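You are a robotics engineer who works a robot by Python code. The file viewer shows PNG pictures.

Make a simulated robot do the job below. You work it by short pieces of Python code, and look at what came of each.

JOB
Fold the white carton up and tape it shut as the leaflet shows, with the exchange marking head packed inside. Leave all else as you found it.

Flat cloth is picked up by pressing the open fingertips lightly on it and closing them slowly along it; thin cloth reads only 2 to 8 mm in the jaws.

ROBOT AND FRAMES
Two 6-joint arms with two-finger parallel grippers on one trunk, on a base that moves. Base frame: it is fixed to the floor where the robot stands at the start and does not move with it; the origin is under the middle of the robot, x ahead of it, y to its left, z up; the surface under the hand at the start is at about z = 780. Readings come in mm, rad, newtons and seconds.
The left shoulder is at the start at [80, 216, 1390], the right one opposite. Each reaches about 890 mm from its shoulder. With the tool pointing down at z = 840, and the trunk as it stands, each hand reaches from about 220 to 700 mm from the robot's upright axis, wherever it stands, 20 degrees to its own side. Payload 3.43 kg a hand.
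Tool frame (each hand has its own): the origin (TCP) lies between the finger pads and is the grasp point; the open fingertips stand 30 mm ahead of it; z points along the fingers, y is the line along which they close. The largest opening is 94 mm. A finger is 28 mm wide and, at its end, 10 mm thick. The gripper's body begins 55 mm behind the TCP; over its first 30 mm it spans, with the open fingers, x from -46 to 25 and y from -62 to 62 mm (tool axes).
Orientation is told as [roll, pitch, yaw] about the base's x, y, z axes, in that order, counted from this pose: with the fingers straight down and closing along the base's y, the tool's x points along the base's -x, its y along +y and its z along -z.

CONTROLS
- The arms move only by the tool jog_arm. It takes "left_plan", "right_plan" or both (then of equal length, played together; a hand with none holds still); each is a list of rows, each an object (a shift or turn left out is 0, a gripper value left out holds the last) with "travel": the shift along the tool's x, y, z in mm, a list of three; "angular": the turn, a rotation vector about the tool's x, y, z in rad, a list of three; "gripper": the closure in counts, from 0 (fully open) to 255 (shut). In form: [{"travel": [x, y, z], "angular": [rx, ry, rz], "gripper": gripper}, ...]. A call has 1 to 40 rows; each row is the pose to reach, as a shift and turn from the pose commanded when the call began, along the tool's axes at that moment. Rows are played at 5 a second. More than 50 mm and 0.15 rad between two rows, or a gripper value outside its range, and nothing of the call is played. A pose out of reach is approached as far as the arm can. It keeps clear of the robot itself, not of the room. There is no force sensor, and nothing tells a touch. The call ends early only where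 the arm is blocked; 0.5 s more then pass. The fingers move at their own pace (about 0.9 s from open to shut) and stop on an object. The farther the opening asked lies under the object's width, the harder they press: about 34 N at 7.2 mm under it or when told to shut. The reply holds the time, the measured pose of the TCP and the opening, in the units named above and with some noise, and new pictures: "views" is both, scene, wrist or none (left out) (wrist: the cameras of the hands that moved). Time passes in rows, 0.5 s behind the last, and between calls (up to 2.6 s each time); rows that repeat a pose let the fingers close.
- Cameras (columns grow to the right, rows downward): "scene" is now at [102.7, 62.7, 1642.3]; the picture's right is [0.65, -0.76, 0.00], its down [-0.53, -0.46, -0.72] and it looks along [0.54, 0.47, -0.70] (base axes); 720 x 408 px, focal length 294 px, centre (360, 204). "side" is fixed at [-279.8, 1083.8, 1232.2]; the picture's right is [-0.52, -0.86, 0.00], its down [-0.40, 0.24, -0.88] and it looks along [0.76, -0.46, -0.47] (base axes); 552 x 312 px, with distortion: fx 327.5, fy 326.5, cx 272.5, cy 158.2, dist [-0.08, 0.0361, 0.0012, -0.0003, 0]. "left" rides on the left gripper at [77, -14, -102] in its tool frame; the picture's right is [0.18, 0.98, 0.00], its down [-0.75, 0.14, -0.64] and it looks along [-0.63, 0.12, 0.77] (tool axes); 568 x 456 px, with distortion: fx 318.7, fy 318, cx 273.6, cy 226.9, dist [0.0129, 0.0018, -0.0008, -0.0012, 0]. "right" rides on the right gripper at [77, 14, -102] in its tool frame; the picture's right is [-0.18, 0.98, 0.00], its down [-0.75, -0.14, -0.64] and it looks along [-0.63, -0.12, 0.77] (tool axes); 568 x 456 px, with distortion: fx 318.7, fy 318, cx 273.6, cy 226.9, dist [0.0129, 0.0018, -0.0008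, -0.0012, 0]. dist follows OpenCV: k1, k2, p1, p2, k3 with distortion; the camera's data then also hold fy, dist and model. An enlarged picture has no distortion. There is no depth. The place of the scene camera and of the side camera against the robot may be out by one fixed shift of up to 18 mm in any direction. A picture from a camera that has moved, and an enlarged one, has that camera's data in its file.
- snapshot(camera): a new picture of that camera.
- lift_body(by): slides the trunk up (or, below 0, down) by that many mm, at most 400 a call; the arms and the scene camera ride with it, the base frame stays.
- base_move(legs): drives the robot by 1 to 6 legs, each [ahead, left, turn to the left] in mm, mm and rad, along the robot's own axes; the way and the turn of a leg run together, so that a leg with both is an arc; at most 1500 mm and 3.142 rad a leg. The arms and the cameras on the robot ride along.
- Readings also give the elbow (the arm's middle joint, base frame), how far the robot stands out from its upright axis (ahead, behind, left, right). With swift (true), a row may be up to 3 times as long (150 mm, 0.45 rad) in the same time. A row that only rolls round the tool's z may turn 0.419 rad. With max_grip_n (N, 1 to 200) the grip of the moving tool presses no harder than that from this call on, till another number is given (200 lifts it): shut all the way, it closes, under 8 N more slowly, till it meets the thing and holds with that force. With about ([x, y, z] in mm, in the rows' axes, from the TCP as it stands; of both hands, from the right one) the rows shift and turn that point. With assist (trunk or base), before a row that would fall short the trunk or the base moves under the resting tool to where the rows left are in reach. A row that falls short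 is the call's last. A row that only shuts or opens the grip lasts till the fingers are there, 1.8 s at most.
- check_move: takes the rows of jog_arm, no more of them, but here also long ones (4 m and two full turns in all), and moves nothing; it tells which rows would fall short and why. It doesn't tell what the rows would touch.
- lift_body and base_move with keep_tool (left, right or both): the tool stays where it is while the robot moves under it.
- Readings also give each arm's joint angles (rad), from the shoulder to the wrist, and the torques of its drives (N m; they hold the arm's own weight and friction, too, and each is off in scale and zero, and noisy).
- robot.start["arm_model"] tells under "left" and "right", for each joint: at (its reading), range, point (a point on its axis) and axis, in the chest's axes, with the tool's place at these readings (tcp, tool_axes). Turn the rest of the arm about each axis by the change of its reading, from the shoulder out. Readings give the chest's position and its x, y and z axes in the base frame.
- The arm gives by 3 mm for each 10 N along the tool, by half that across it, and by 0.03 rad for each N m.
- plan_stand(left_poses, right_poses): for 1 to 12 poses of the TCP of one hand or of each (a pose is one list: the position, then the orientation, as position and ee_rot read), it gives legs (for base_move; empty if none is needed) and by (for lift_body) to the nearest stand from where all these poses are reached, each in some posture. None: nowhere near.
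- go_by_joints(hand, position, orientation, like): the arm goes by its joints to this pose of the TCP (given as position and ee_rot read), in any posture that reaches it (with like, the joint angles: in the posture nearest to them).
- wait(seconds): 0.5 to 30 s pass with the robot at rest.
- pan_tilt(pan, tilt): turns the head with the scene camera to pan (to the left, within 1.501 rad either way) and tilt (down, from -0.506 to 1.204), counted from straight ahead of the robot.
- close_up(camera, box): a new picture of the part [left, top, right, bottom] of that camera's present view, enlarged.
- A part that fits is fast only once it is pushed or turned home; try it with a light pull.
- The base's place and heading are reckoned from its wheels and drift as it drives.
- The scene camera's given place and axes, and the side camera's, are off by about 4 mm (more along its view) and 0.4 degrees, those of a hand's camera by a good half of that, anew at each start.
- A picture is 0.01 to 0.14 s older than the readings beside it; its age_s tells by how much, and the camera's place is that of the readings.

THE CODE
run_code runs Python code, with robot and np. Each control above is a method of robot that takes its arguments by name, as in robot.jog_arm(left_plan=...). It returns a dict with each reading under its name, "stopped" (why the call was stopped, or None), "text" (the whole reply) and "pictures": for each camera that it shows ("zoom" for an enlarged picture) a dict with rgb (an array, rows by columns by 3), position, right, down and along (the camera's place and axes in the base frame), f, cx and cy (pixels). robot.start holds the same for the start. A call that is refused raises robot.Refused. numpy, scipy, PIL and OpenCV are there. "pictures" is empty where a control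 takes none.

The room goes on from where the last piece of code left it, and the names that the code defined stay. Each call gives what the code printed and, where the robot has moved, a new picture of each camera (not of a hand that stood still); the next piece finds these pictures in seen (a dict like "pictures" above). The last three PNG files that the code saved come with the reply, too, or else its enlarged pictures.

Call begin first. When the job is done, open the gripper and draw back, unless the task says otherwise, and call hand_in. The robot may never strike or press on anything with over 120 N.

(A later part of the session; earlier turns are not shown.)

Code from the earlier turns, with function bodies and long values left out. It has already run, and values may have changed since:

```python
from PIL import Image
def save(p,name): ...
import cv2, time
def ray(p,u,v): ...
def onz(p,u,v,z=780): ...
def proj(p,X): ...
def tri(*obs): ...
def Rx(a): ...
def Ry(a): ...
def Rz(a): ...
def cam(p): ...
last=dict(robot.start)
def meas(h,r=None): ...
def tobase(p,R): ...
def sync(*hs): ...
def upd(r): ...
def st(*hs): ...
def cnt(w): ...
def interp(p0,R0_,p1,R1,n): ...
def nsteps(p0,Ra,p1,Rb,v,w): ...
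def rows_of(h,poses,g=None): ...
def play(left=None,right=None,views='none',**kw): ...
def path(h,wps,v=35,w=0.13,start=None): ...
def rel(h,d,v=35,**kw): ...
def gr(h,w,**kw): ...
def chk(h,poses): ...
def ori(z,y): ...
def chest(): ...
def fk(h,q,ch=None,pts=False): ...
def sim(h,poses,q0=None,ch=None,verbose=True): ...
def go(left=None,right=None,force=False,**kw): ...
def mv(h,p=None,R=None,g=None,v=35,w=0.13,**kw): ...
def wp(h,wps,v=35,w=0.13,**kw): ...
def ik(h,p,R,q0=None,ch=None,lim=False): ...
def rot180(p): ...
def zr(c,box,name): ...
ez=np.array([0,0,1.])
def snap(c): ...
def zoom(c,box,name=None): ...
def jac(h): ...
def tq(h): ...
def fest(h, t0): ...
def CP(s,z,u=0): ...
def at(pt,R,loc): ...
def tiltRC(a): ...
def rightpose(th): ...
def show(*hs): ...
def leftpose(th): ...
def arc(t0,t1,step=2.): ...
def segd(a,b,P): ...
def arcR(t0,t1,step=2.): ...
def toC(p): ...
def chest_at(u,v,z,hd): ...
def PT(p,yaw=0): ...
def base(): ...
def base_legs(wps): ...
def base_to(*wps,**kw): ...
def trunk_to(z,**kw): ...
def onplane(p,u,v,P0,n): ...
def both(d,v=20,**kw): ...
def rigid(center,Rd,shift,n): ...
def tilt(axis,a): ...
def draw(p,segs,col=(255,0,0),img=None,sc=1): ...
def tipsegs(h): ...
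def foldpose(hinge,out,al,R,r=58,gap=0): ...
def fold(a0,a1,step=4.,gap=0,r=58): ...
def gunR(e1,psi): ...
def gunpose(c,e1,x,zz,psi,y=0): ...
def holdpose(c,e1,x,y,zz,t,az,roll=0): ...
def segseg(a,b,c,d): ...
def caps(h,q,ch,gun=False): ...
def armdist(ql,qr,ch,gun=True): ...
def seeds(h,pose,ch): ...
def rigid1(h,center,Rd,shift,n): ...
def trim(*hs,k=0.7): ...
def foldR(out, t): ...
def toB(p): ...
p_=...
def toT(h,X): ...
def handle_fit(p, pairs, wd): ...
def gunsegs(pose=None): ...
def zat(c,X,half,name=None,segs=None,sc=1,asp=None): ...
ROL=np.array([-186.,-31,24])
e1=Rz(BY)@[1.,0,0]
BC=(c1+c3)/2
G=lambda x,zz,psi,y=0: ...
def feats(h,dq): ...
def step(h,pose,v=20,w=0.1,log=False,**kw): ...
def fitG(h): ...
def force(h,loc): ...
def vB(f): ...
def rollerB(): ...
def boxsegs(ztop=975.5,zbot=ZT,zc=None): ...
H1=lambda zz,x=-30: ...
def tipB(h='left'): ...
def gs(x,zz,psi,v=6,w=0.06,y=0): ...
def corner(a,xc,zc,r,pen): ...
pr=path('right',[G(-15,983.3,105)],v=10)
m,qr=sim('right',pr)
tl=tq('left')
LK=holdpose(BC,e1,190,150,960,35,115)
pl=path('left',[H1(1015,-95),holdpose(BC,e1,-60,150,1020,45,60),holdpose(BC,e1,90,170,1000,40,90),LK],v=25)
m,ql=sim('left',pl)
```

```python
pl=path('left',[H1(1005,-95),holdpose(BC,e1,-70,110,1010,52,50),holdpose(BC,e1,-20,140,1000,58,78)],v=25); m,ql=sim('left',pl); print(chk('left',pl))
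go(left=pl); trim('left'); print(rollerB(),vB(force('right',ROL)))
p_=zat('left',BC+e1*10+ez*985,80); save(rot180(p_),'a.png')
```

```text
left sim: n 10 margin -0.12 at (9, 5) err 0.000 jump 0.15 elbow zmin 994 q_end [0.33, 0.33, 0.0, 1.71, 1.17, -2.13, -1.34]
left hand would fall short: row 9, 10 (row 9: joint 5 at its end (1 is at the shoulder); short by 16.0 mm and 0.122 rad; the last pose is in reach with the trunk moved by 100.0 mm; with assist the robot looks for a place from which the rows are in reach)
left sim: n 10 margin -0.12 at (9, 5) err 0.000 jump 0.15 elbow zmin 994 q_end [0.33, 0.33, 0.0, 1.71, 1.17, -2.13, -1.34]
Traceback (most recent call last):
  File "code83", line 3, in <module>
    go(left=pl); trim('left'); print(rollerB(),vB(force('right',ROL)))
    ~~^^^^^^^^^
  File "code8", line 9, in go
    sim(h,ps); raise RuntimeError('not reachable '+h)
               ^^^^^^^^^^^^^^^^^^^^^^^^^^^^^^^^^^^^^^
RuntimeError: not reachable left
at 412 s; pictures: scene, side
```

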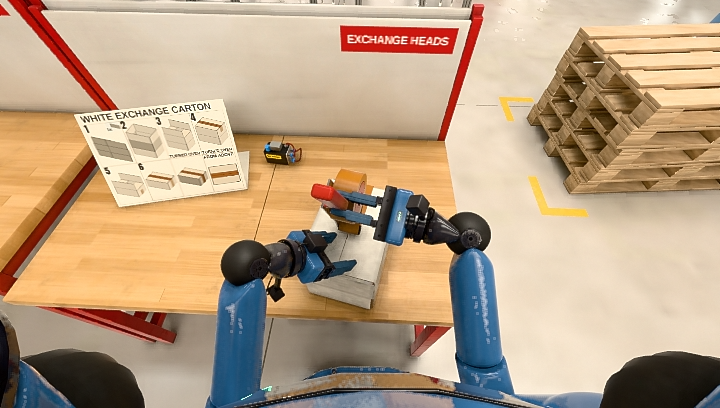

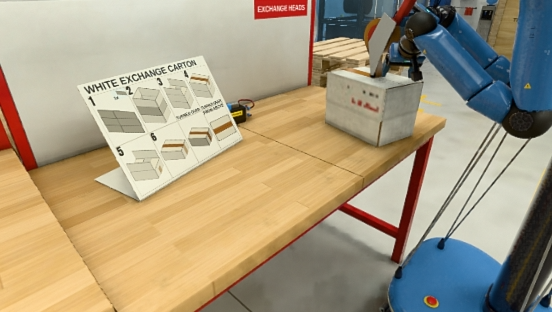

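```python
pl=path('left',[H1(1005,-95),holdpose(BC,e1,-70,110,1010,52,50),holdpose(BC,e1,-40,130,1000,56,60)],v=25); m,ql=sim('left',pl)
go(left=pl); trim('left'); print(rollerB(),vB(force('right',ROL)))
p_=zat('left',BC+e1*5+ez*985,80); save(rot180(p_),'a.png')
b,h=base()
for du,dv,zt in ((-120,20,1430),(-140,50,1430),(-140,90,1430),(-110,60,1440),(-160,60,1410)):
    ch=chest_at(b[0]+du,b[1]+dv,zt,h)
    ps=[G(*a) for a in ((-12,985,108),(-60,985,122),(-125,985,135),(-143,975,148),(-143,945,150),(-143,920,150),(-150,920,130),(-165,920,105))]
    m,qs=sim('right',ps,None,ch,False); out=[]
    for t,az in ((45,70),(45,55),(55,65)):
        q,e,ml=ik('left',*holdpose(BC,e1,30,65,973,t,az),None,ch); out.append((t,az,round(e,3),round(float(ml.min()),2),round(min(armdist(q,qq,ch) for qq in qs[2:]))))
    print(du,dv,zt,round(m,2),fk('right',qs[5],ch,True)[2][2]-ch[0],fk('right',qs[5],ch,True)[2][4]-ch[0],out)
```

```text
left sim: n 8 margin 0.05 at (7, 5) err 0.000 jump 0.13 elbow zmin 994 q_end [0.37, 0.13, 0.0, 2.01, 1.1, -1.96, -1.14]
[-13.1   0.8 984.8] [ 0.5  1.7 -6.7]
-120 20 1430 0.38 [ -33.4 -276.1 -340.8] [ 240.8 -129.9 -415.7] [(45, 70, 0.0, 0.41, 48), (45, 55, 0.0, 0.53, 42), (55, 65, 0.0, 0.49, 54)]
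-140 50 1430 0.41 [ -36.7 -251.7 -343.2] [ 260.8 -159.9 -415.7] [(45, 70, 0.0, 0.48, 68), (45, 55, 0.0, 0.6, 58), (55, 65, 0.0, 0.56, 74)]
-140 90 1430 0.4 [ -48.7 -227.  -340.6] [ 260.8 -199.9 -415.7] [(45, 70, 0.0, 0.54, 76), (45, 55, 0.0, 0.65, 58), (55, 65, 0.0, 0.63, 74)]
-110 60 1440 0.37 [ -61.8 -258.8 -332.8] [ 230.8 -169.9 -425.7] [(45, 70, 0.0, 0.46, 74), (45, 55, 0.0, 0.59, 58), (55, 65, 0.0, 0.56, 74)]
-160 60 1410 0.39 [ -27.2 -240.2 -347.2] [ 280.8 -169.9 -395.7] [(45, 70, 0.0, 0.5, 73), (45, 55, 0.0, 0.6, 58), (55, 65, 0.0, 0.58, 74)]
at 414 s; pictures: scene, left, side, a.png
```

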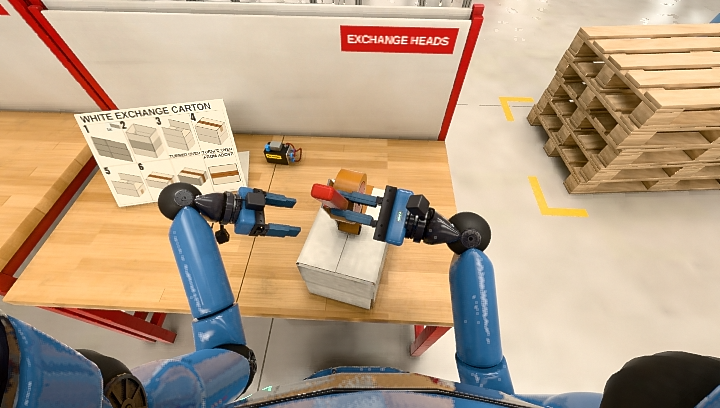

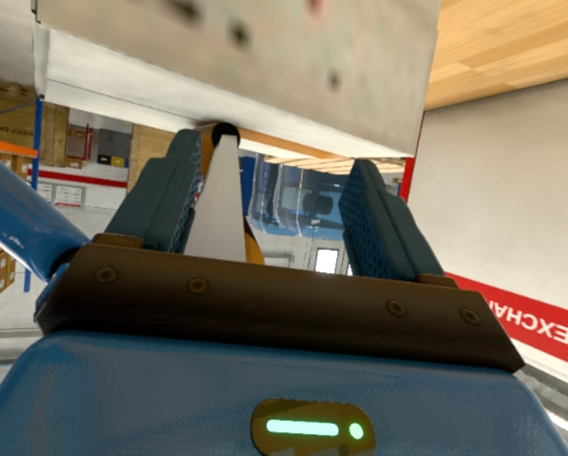

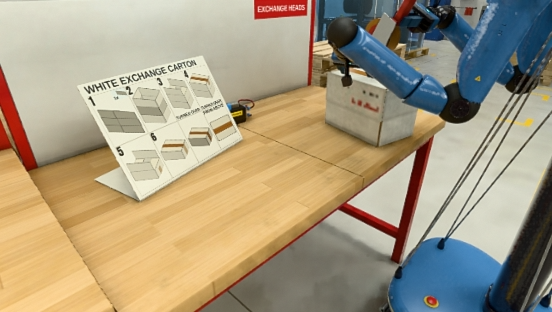

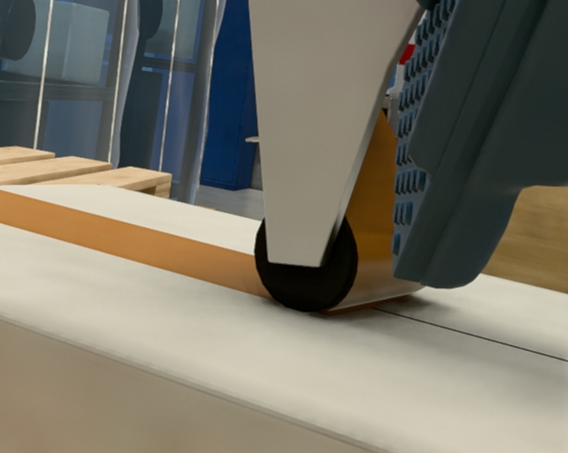

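```python
gs(-12,989,108,v=2)
l0=snap('left')
trunk_to(1410,keep_tool='both'); print(rollerB())
b,h=base(); base_to((b[0]-160,b[1]+60,h),keep_tool='both'); print(rollerB()); st()
z=zoom('scene',[300,130,440,270]); save(draw(z,boxsegs(973)+gunsegs(),(0,255,0),sc=2),'a.png')
l1=snap('left'); save(draw(l1,boxsegs(973)+gunsegs(),(0,255,0),sc=2),'b.png')
```

```text
cmd -12 989 108 roller [-14.8  -0.6 987. ] F [-0.5 -1.6  0.5] w 21.8 | left [ -39.3  130.7 1001.3] [9.8 2.7 1.6]
[-14.6  -0.5 986.8]
base (array([-131.5,  107.2,    0. ]), np.float64(0.17188733853924712))
[-12.5  -2.4 986.6]
left p [ 495.7  234.5 1028.2] err [0. 0. 0.] aerr [0. 0. 0.] w 70.4 z [0.21, -0.8, -0.56] y [0.97, 0.25, 0.0] q [0.14, 0.45, 0.0, 1.37, 0.97, -1.62, -1.31]
right p [ 430.3   76.6 1166.6] err [0. 0. 0.] aerr [0. 0. 0.] w 21.8 z [0.27, 0.96, -0.0] y [0.86, -0.24, 0.45] q [0.04, 0.24, 0.0, 1.77, 1.46, -1.36, 1.56]
at 421 s; pictures: scene, right, side, a.png, b.png
```

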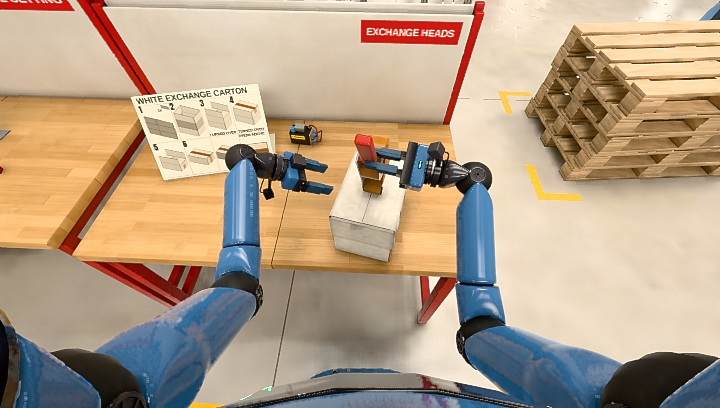

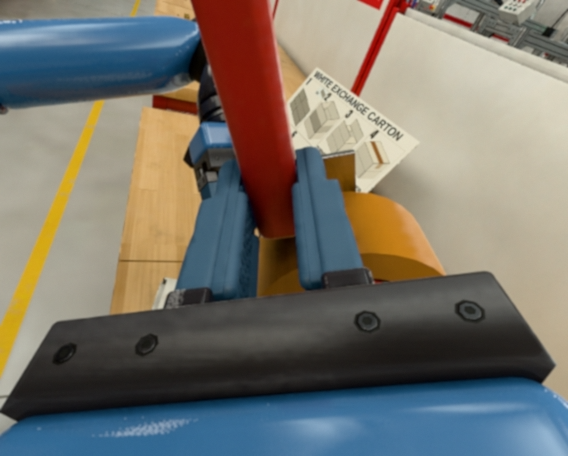

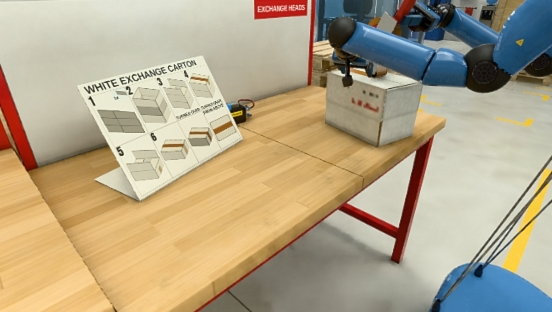

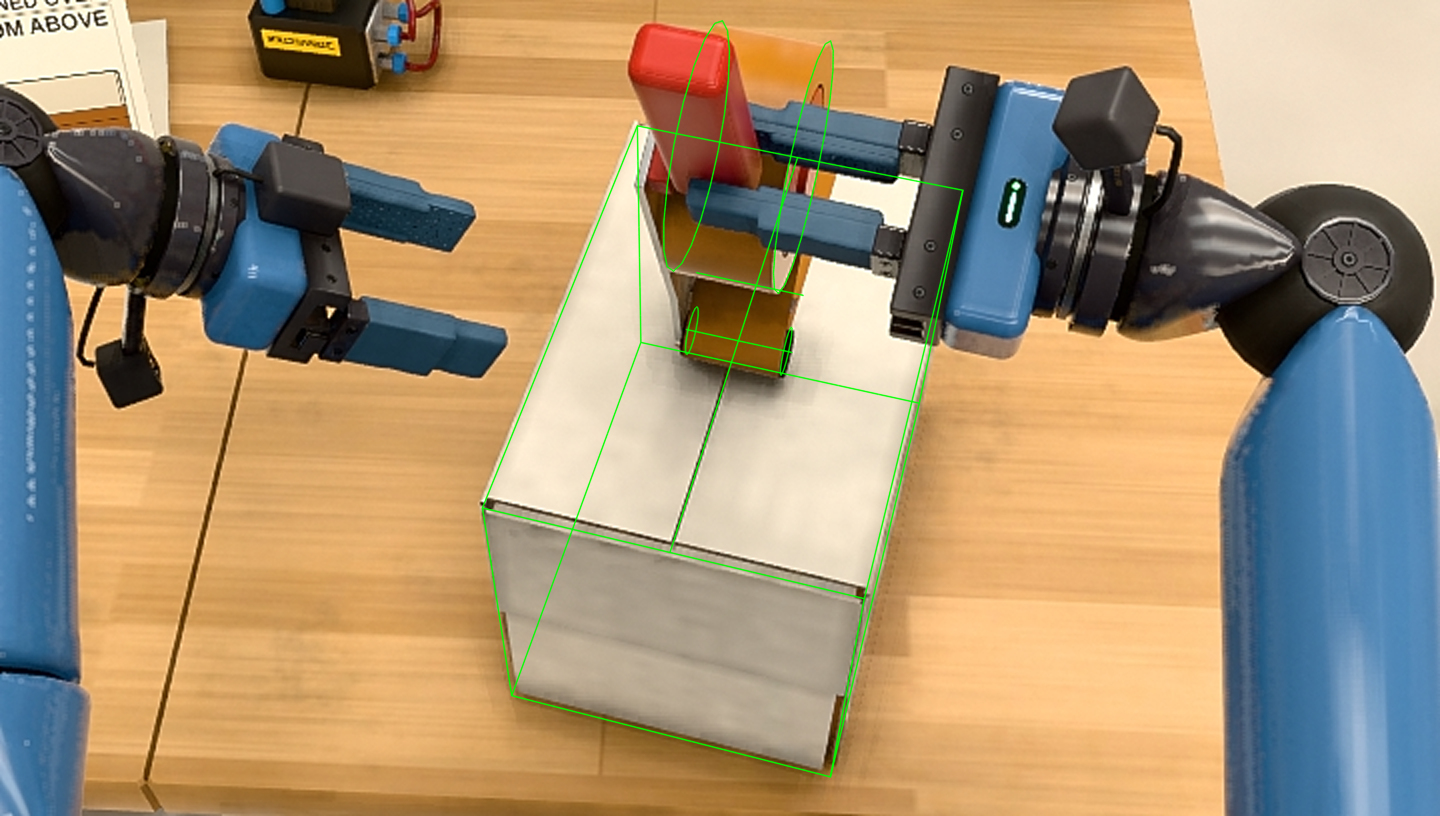

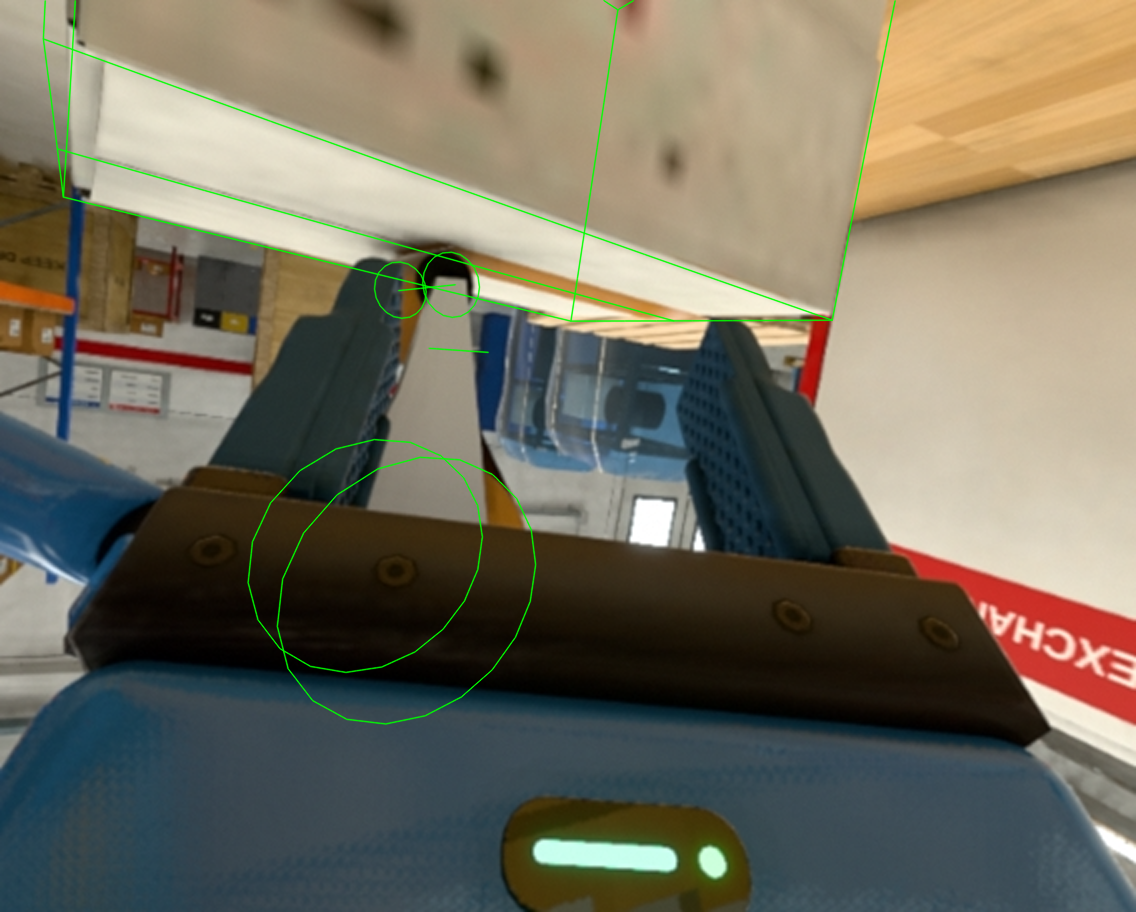

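```python
BC=BC+e1*3.5
tl=tq('left')
f0=gs(-15,987.5,110,v=2)
ps=[G(*a) for a in ((-60,983,122),(-125,983,133),(-141,975,146),(-141,945,150),(-141,920,150),(-150,920,130),(-165,920,105))]
m,qs=sim('right',ps); print(chk('right',ps))
for yy in (20,40):
  for t,az in ((45,70),(50,65)):
    q,e,ml=ik('left',*holdpose(BC,e1,40,yy,973,t,az)); print(yy,t,az,round(e,3),ml.min().round(2),[round(armdist(q,qq,chest())) for qq in qs])
for x,zz,psi in ((-16,984.5,112),(-18,982.5,114),(-34,982.5,118),(-50,982.5,122),(-66,982.5,125)):
    f=gs(x,zz,psi,v=4,w=0.05)
    if f[2]<-11: break
```

```text
cmd -15 987.5 110 roller [-17.9  -0.5 988.4] F [ 0.3  1.2 -0.7] w 21.8 | left [ -42.   128.5 1001. ] [-0.5  0.6  0.2]
right sim: n 7 margin 0.39 at (1, 3) err 0.000 jump 0.58 elbow zmin 1045 q_end [-0.08, -0.16, 0.0, 2.03, 1.46, -1.23, 1.46]
every row is in reach
20 45 70 0.0 0.55 [12, 52, 63, 83, 101, 62, 58]
20 50 65 0.0 0.61 [11, 57, 60, 77, 92, 59, 52]
40 45 70 0.0 0.54 [26, 61, 75, 94, 111, 72, 68]
40 50 65 0.0 0.59 [26, 65, 72, 89, 104, 68, 63]
cmd -16 984.5 112 roller [-17.5  -1.3 984.5] F [ 0.5  0.9 -2.2] w 21.8 | left [ -42.1  128.5 1001.1] [-0.9  0.6  0.5]
cmd -18 982.5 114 roller [-20.   -0.9 982.7] F [ 0.   0.6 -4.2] w 21.8 | left [ -42.4  128.4 1001.3] [-0.9  0.2  0.5]
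cmd -34 982.5 118 roller [-34.2   0.2 984.5] F [-0.5  0.2 -5.7] w 21.8 | left [ -42.4  128.5 1001.3] [-0.8  0.4  0.3]
cmd -50 982.5 122 roller [-50.1  -0.8 985.4] F [ 0.8  1.5 -5.5] w 21.8 | left [ -42.4  128.6 1001.2] [-1.6  0.8  0.6]
cmd -66 982.5 125 roller [-66.    0.1 985. ] F [-1.1 -0.8 -4.9] w 21.8 | left [ -42.3  128.5 1001.3] [-1.3  0.8  0.4]
at 430 s; pictures: scene, right, side
```

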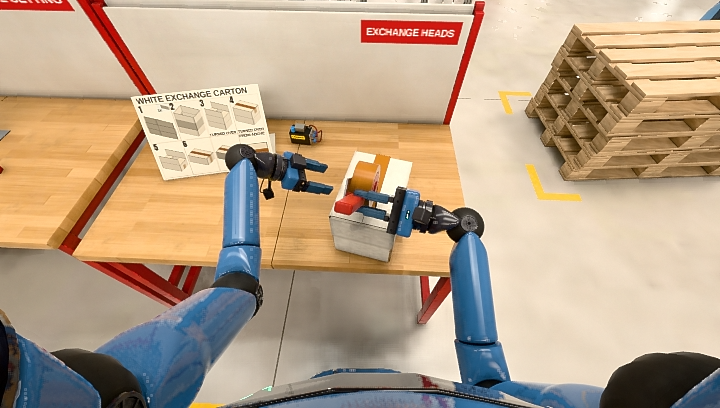

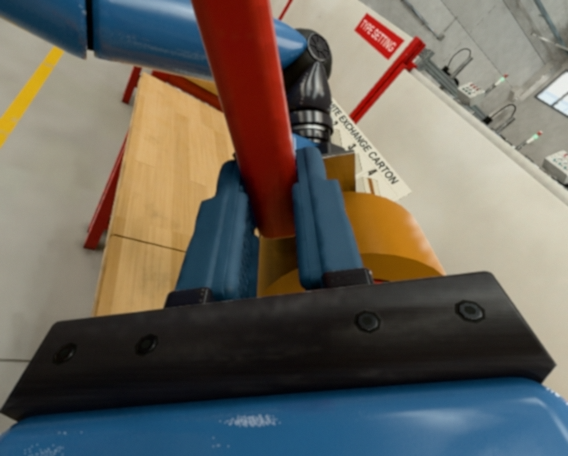

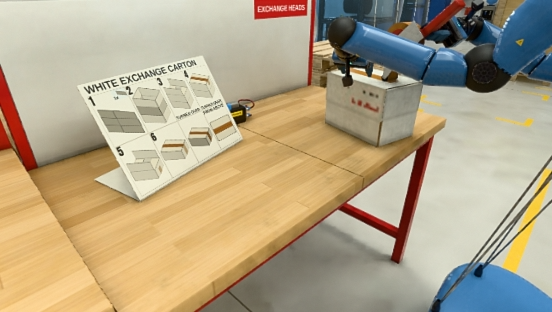

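```python
H2=lambda zz,x=42,y=28: holdpose(BC,e1,x,y,zz,47,68)
wp('left',[H2(1000,42,110),H2(990)],v=20); trim('left'); tl=tq('left')
for zz in (977,974,972,970.5,969):
    mv('left',*H2(zz),v=4); f=fest('left',tl); print(zz,tipB(),vB(f))
    if f[2]<-8.5: break
for x,zz,psi in ((-82,982,128),(-98,982,131),(-112,982,134),(-124,982,137)):
    f=gs(x,zz,psi,v=4,w=0.05)
z=zoom('scene',[300,140,440,280],'a.png'); zs=zoom('side',[335,50,445,150],'b.png')
```

```text
977 [ 42.9  28.  977.9] [-1.2  0.3  1.2]
974 [ 41.4  28.9 974.8] [ 0.3 -0.5  1. ]
972 [ 41.8  28.7 974.5] [ 1.9 -0.2 -3.8]
970.5 [ 42.5  28.8 974.8] [ 3.1 -0.3 -7.5]
969 [ 42.3  28.7 974.7] [ 2.8 -0.7 -9.7]
cmd -82 982 128 roller [-81.8  -0.7 985.9] F [-1.5 -1.2 -5. ] w 21.8 | left [ 41.5  27.9 974.1] [ 3.8 -1.  -9.2]
cmd -98 982 131 roller [-98.9   0.3 986.3] F [-2.  -2.2 -4.7] w 21.8 | left [ 41.5  27.9 974.2] [ 3.5 -0.9 -8.9]
cmd -112 982 134 roller [-112.6    0.3  985.1] F [-2.3 -2.8 -4. ] w 21.8 | left [ 41.5  27.9 974.2] [ 3.9 -0.8 -8.9]
cmd -124 982 137 roller [-124.1   -2.3  985.2] F [-3.6 -4.5 -3.5] w 21.8 | left [ 41.5  28.  974.2] [ 3.7 -0.9 -9.4]
at 442 s; pictures: scene, right, left, side, a.png, b.png
```

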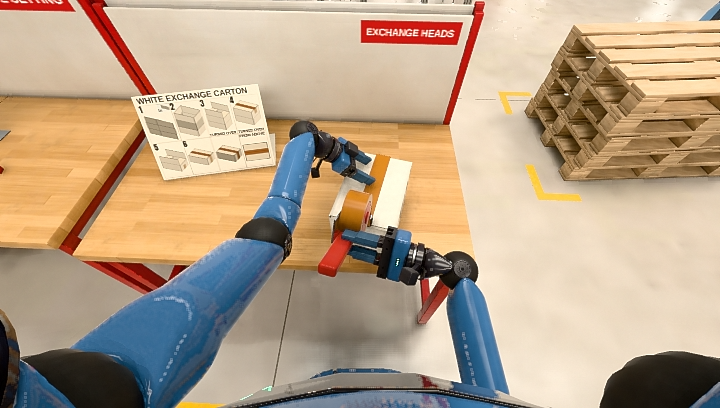

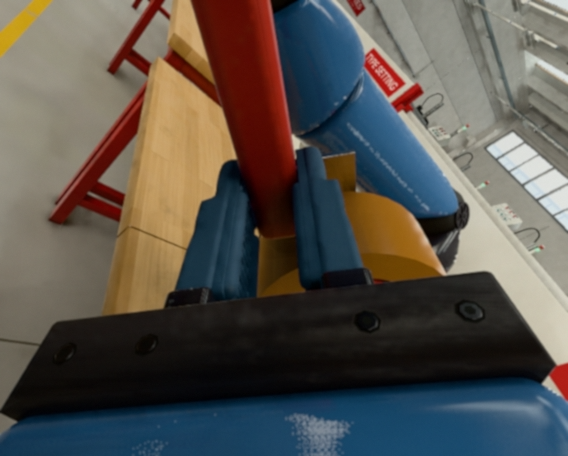

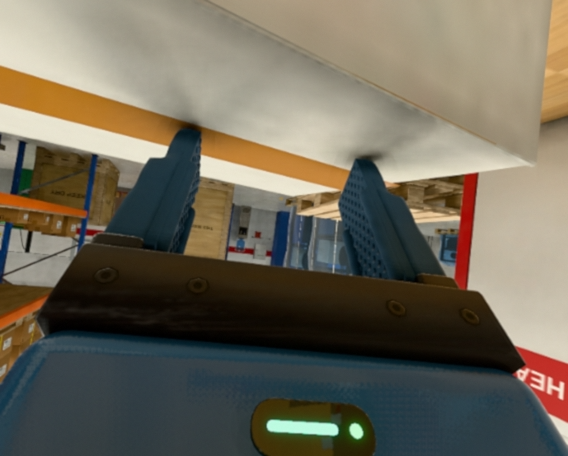

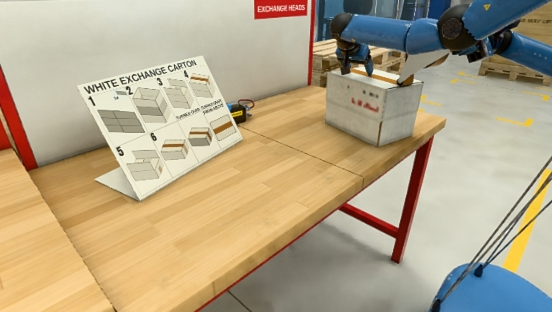

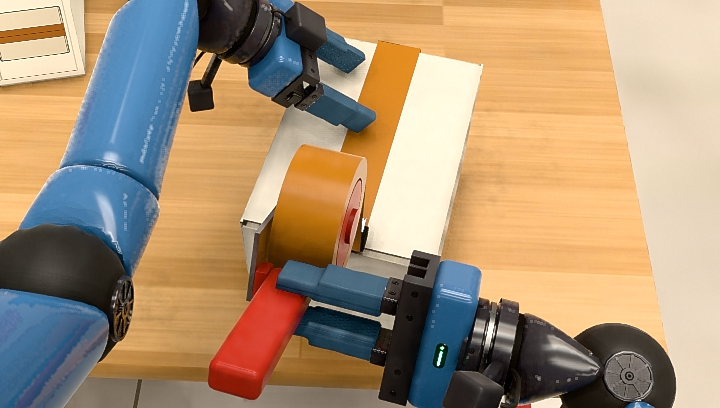

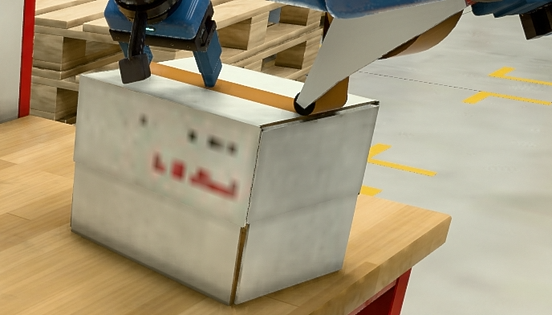

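```python
for x,zz,psi in ((-129,982,140),(-134,979.5,143),(-138,976,146),(-140.5,970,149),(-141,962,150),(-141,950,150)):
    f=gs(x,zz,psi,v=3,w=0.05)
z=zoom('scene',[300,160,440,300],'a.png'); zs=zoom('side',[375,60,445,130],'b.png')
```

```text
cmd -129 982 140 roller [-133.9   -0.1  983.2] F [-2.8 -6.1 -0.2] w 21.8 | left [ 41.3  27.9 974.2] [ 2.4 -0.6 -8.1]
cmd -134 979.5 143 roller [-136.8   -0.5  979.5] F [-3.  -4.9  0.7] w 21.8 | left [ 41.8  28.  974.2] [ 3.5 -0.7 -9.3]
cmd -138 976 146 roller [-140.8   -0.9  976.3] F [-3.1 -5.5  0.5] w 21.8 | left [ 41.5  28.  974.2] [ 3.4 -0.8 -9. ]
cmd -140.5 970 149 roller [-144.2    0.1  970. ] F [-3.6 -8.1  2.6] w 21.8 | left [ 41.7  28.2 974.2] [ 3.4 -0.8 -8.7]
cmd -141 962 150 roller [-145.    -0.5  960.8] F [-2.4 -5.7  2.2] w 21.8 | left [ 41.8  28.2 974.2] [ 4.5 -0.8 -9.7]
cmd -141 950 150 roller [-144.6    1.1  950. ] F [-3.  -6.9  2.1] w 21.8 | left [ 41.8  28.2 974.2] [ 2.5 -0.4 -8.8]
at 450 s; pictures: scene, right, side, a.png, b.png
```

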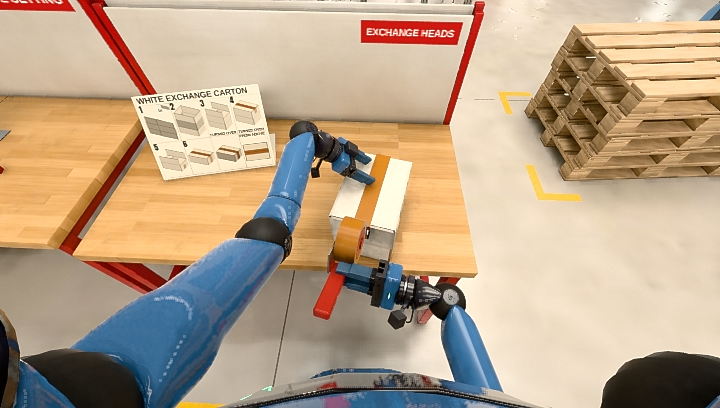

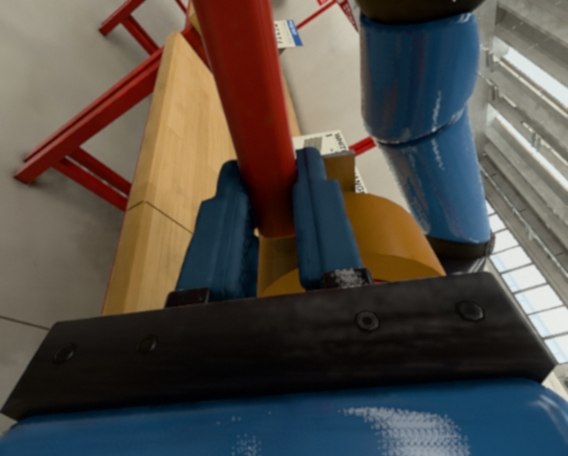

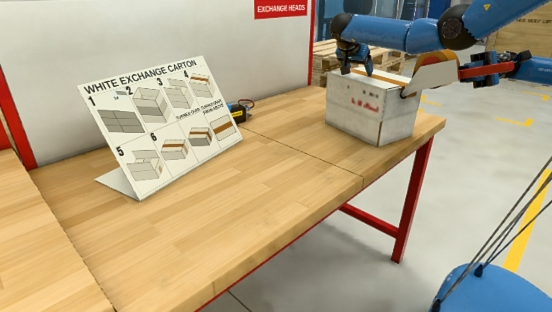

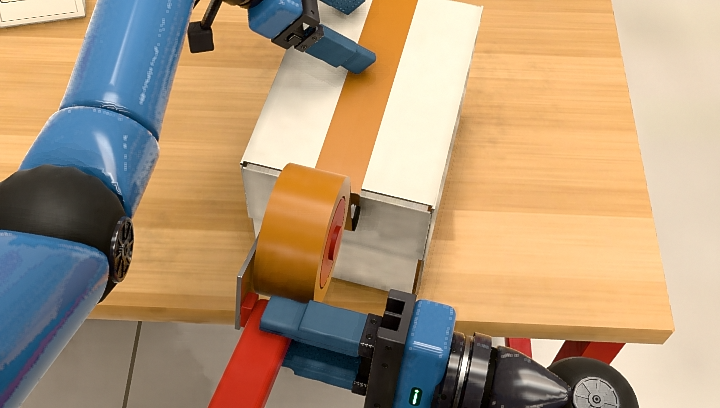

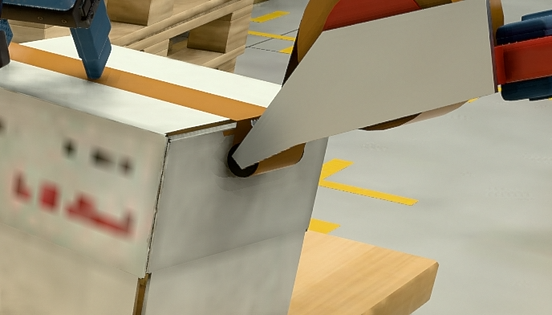

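```python
for x,zz,psi in ((-141.5,938,150),(-141.5,927,150),(-141.5,918,150)):
    f=gs(x,zz,psi,v=3,w=0.05)
zs=zoom('side',[375,65,445,135],'a.png')
for x,zz,psi in ((-141.5,918,140),(-141.5,918,130)):
    f=gs(x,zz,psi,v=3,w=0.04)
zs=zoom('side',[375,65,445,135],'b.png')
```

```text
cmd -141.5 938 150 roller [-144.1   -1.4  937.3] F [-2.3 -5.9  2.8] w 21.8 | left [ 41.6  28.2 974.2] [ 2.7 -0.9 -8.7]
cmd -141.5 927 150 roller [-145.4   -0.1  927.2] F [-1.3 -5.9  2.2] w 21.8 | left [ 41.7  28.2 974.2] [ 3.7 -1.1 -8.9]
cmd -141.5 918 150 roller [-143.5   -1.8  916.9] F [-0.8 -5.   2. ] w 21.8 | left [ 41.7  28.2 974.2] [ 4.  -0.9 -9.3]
cmd -141.5 918 140 roller [-143.4   -0.7  917.9] F [-1.4 -4.5  2.5] w 21.8 | left [ 41.9  28.2 974.1] [ 3.3 -0.7 -9.1]
cmd -141.5 918 130 roller [-141.7   -0.   918.8] F [-1.5 -4.5  2.5] w 21.8 | left [ 41.9  28.2 974.1] [ 3.7 -0.7 -9.2]
at 459 s; pictures: scene, right, side, a.png, b.png
```

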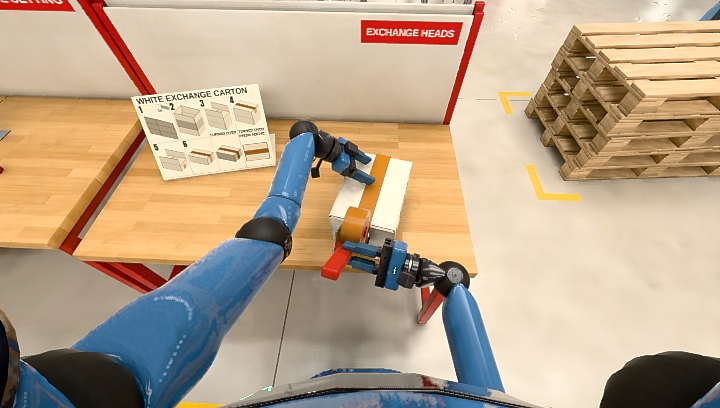

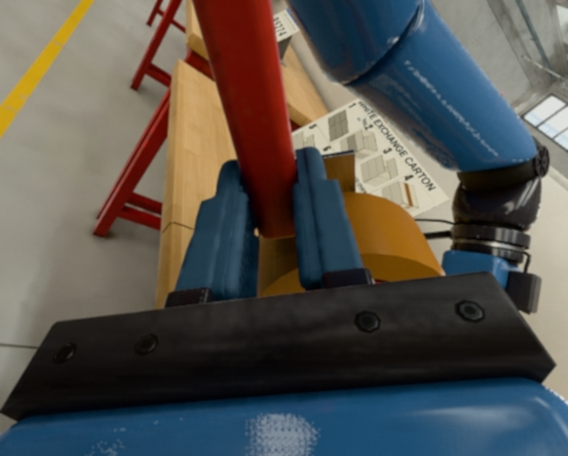

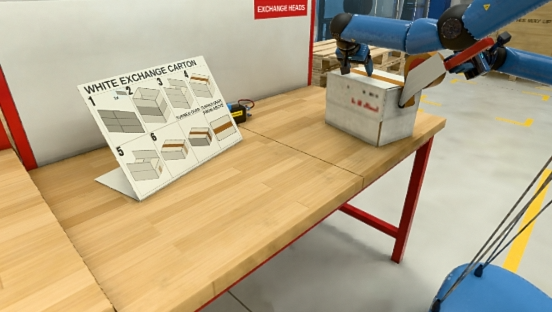

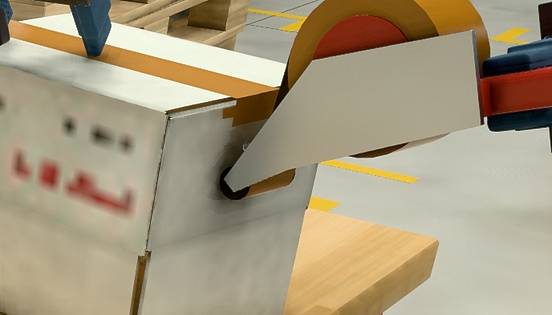

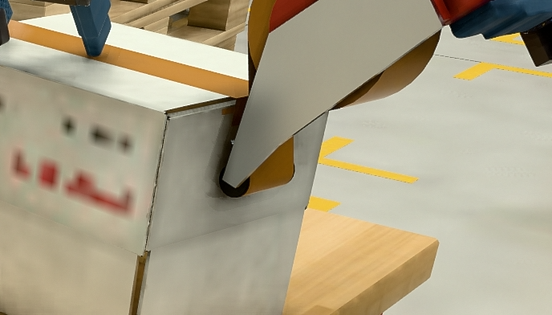

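```python
A_=np.array(Image.open('a.png'))[60:220,180:340]; B_=np.array(Image.open('b.png'))[60:220,180:340]
save(cv2.resize(np.hstack([A_,B_]),None,fx=4,fy=4,interpolation=cv2.INTER_CUBIC),'c.png')
z=zoom('scene',[330,200,410,270],'d.png')
```

```text
at 459 s; pictures: c.png, d.png
```

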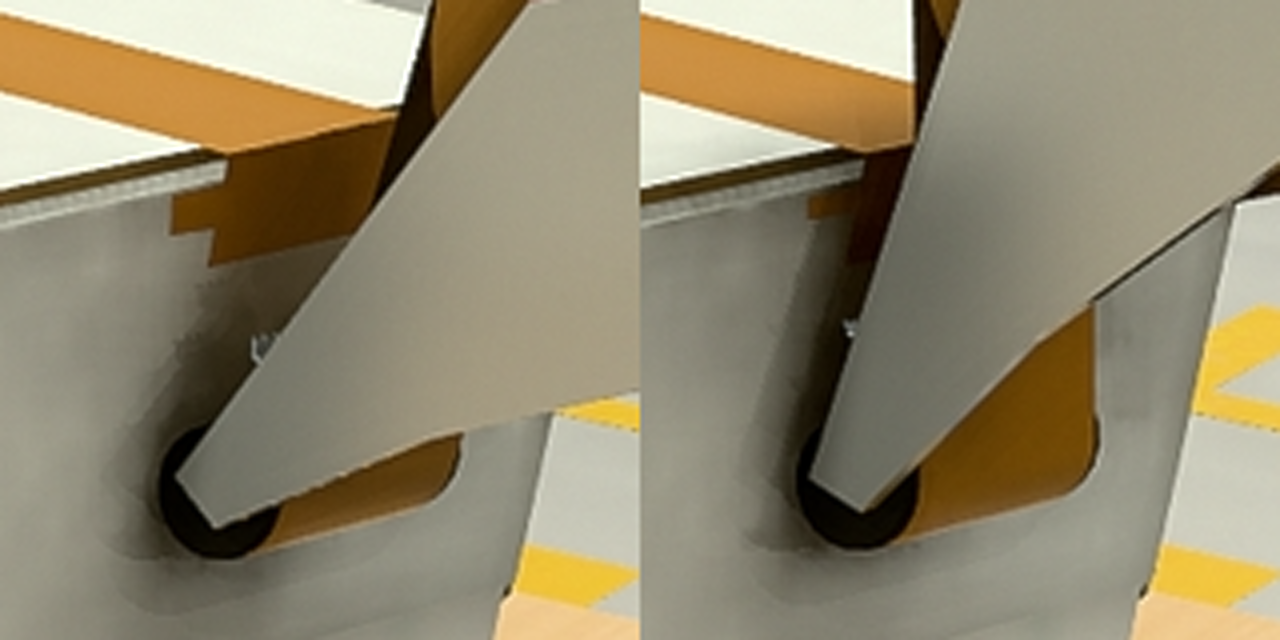

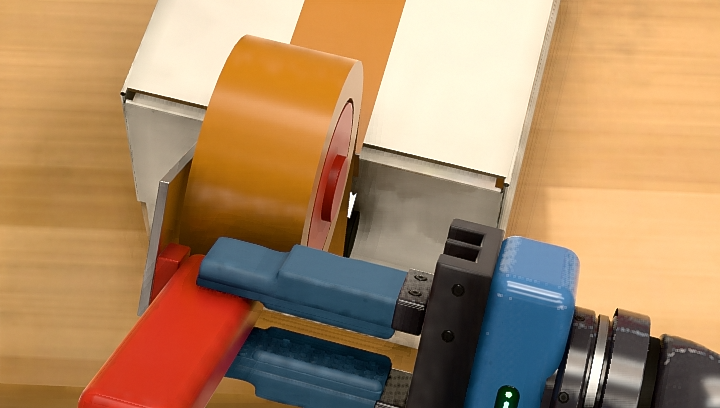

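```python
gs(-150,918,135,v=3,w=0.04); gs(-160,918,140,v=3,w=0.04)
zs=zoom('side',[370,65,462,135]); save(cv2.resize(zs['rgb'],None,fx=2.5,fy=2.5,interpolation=cv2.INTER_CUBIC),'a.png')
z=zoom('scene',[330,200,410,270],'d.png')
```

```text
cmd -150 918 135 roller [-149.6   -1.3  918.2] F [-3.3 -4.8  2.6] w 21.8 | left [ 42.4  28.1 973.8] [ 3.1 -1.  -9.3]
cmd -160 918 140 roller [-161.    -1.2  917.9] F [-4.2 -6.2  3.3] w 21.8 | left [ 42.4  28.1 973.8] [ 2.8 -0.6 -9.1]
at 463 s; pictures: scene, right, side, a.png, d.png
```

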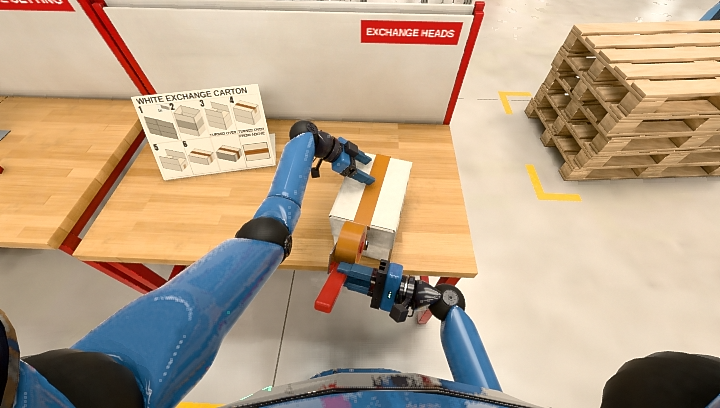

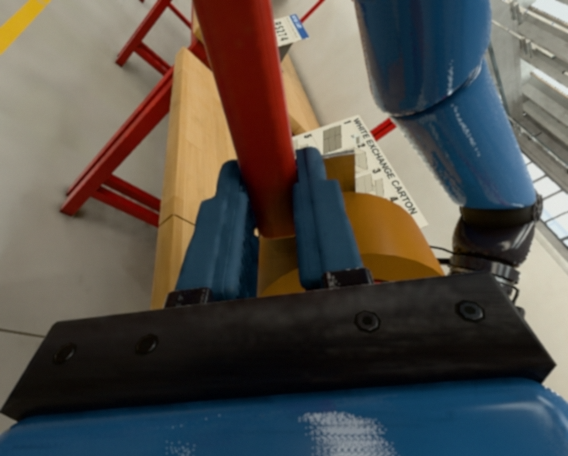

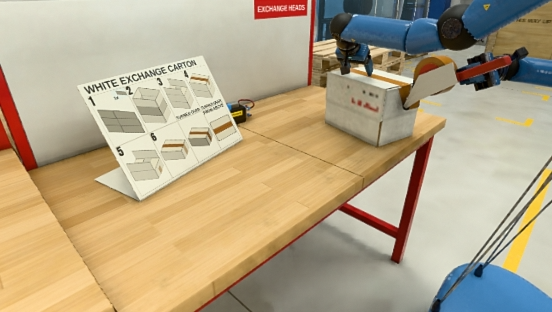

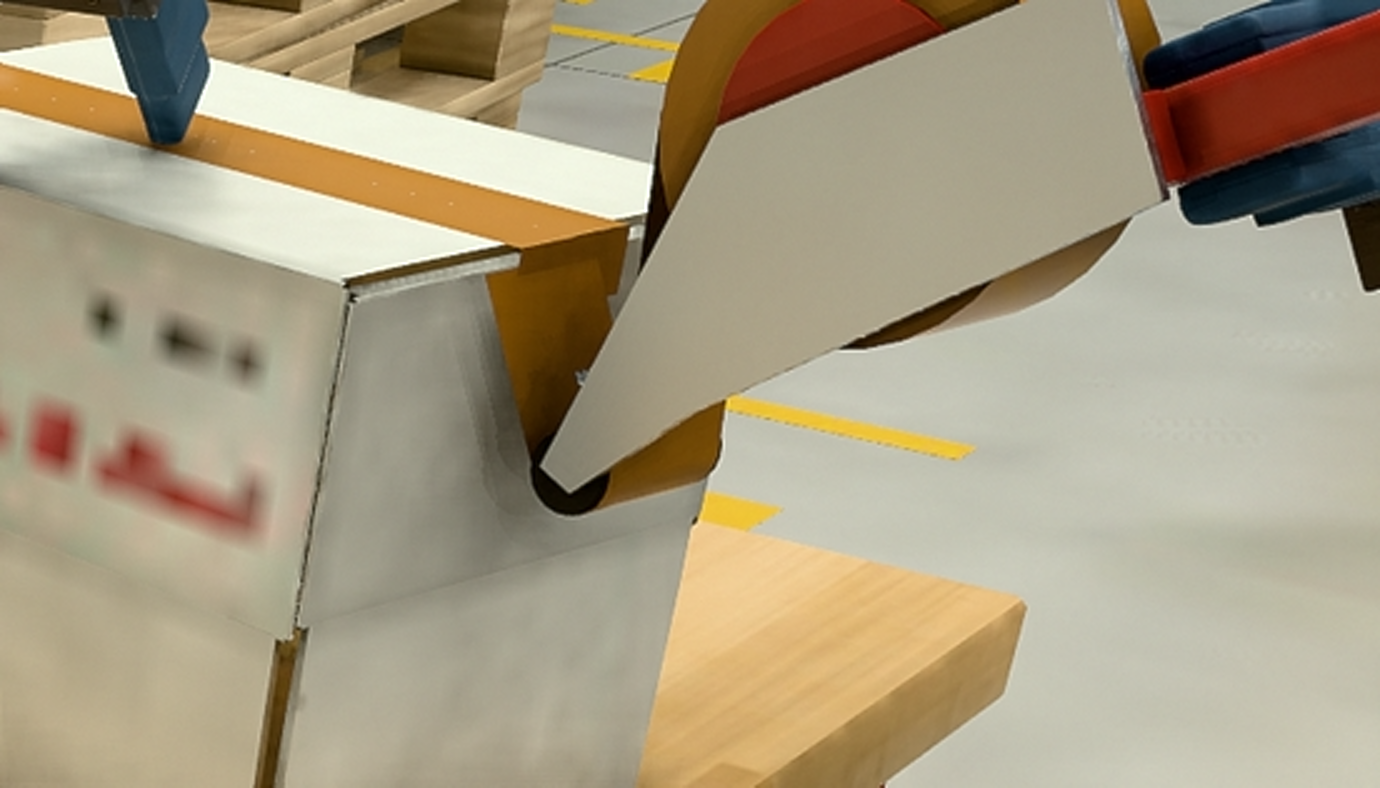

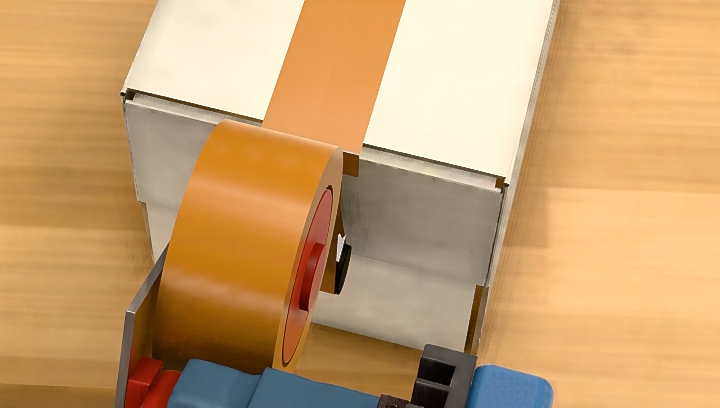

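```python
for a in ((-156,920,152),(-153,935,155),(-152,952,155),(-150,952,155),(-152,936,155),(-152,920,155),(-154,940,150),(-150,953,155)): step('right',G(*a),v=6,w=0.06,log=True)
fitG('right')
for x in (-148,-145,-143,-141,-139.5,-138,-136.5,-135):
    f=gs(x,953,155,v=2)
    if f[0]>5: break
xw=x
def sidez(name,box=(370,65,462,135)):
    zs=zoom('side',box); save(cv2.resize(zs['rgb'],None,fx=2,fy=2,interpolation=cv2.INTER_CUBIC),name); return zs
sidez('a.png')
```

```text
[0.252, 0.326, 0.188, 0.055, 0.066, 0.035] [-0.02, -0.23, -0.11, -0.04, -0.02, -0.01]
cmd -148 953 155 roller [-149.1   -0.6  953.1] F [ 0.5  0.7 -0.4] w 21.8 | left [ 42.4  28.1 973.8] [ 3.2 -1.  -9.1]
cmd -145 953 155 roller [-144.4   -0.4  953.6] F [-0.1  0.2  0.2] w 21.8 | left [ 42.4  28.1 973.8] [ 3.8 -0.6 -9.7]
cmd -143 953 155 roller [-144.    -0.5  951.2] F [-0.3 -0.3  0.3] w 21.8 | left [ 42.4  28.1 973.8] [ 3.  -0.5 -8.8]
cmd -141 953 155 roller [-144.8   -0.5  953.3] F [2.9 0.3 0.1] w 21.8 | left [ 41.9  28.2 973.9] [ 3.6 -0.7 -9. ]
cmd -139.5 953 155 roller [-143.2   -0.5  952.6] F [ 4.1  0.6 -0.4] w 21.8 | left [ 41.7  28.8 974.1] [ 3.6 -1.  -9.2]
cmd -138 953 155 roller [-142.7   -0.7  952.7] F [ 5.   0.6 -0.7] w 21.8 | left [ 41.7  28.7 974.1] [ 2.9 -0.9 -8.5]
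at 475 s; pictures: scene, right, side, a.png
```

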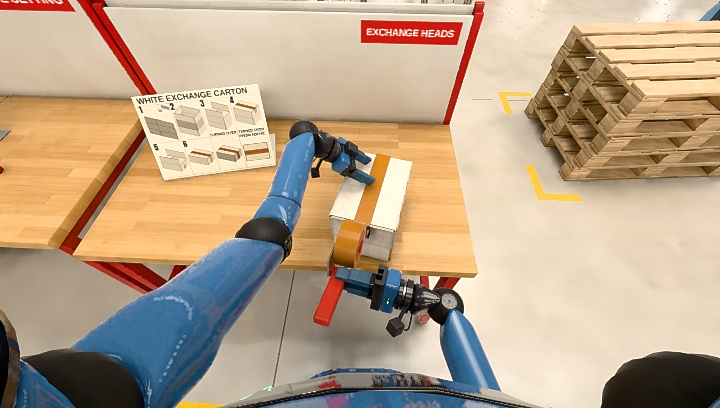

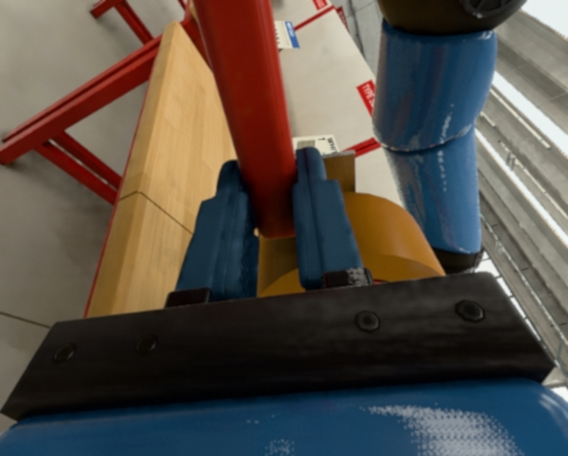

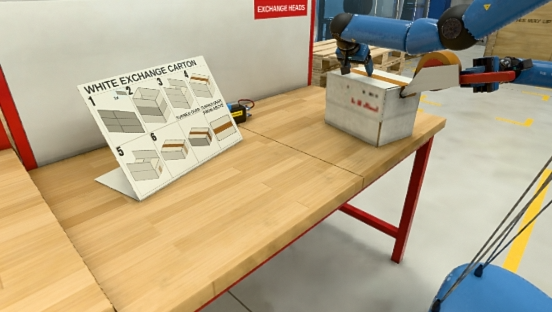

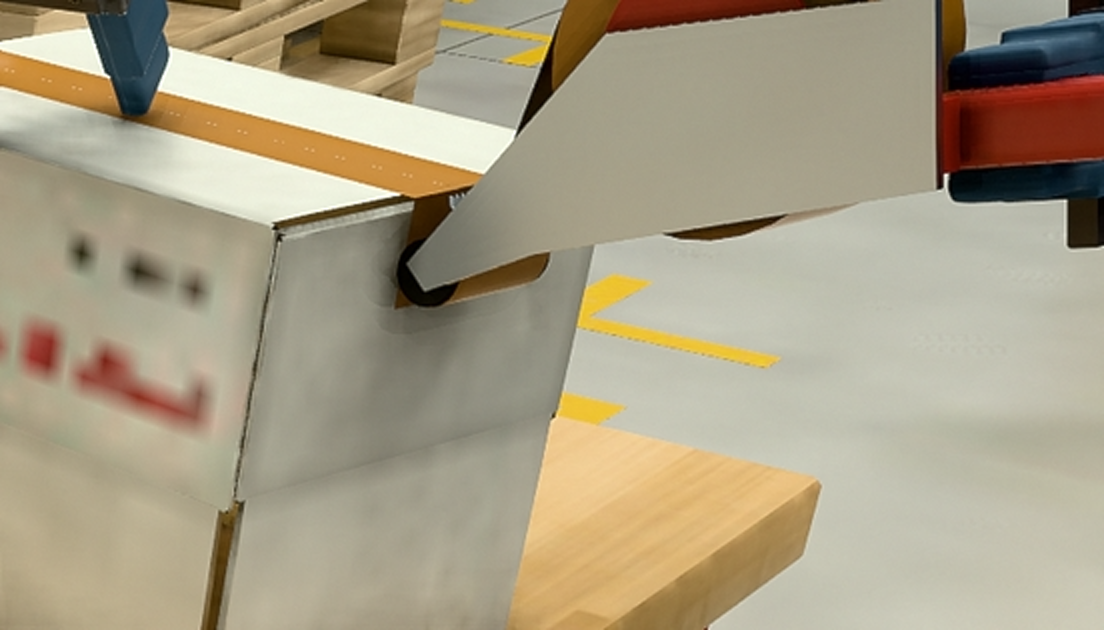

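```python
for zz in (944,935,926,919):
    f=gs(-137.5,zz,155,v=3)
sidez('a.png')
```

```text
cmd -137.5 944 155 roller [-141.3   -0.4  944.6] F [ 4.2  0.2 -0.4] w 21.8 | left [ 41.8  28.7 974.1] [ 3.7 -0.7 -9.1]
cmd -137.5 935 155 roller [-141.1    0.8  933.9] F [ 3.5 -0.8 -0.3] w 21.8 | left [ 41.8  28.7 974.1] [ 3.5 -0.7 -8.5]
cmd -137.5 926 155 roller [-141.9    0.7  926.8] F [ 3.7  0.2 -0.3] w 21.8 | left [ 41.8  28.7 974.1] [ 3.1 -0.6 -8.4]
cmd -137.5 919 155 roller [-140.8    0.1  918.8] F [ 3.5 -0.5 -0.3] w 21.8 | left [ 41.8  28.7 974.1] [ 3.1 -0.6 -8.6]
at 479 s; pictures: scene, right, side, a.png
```

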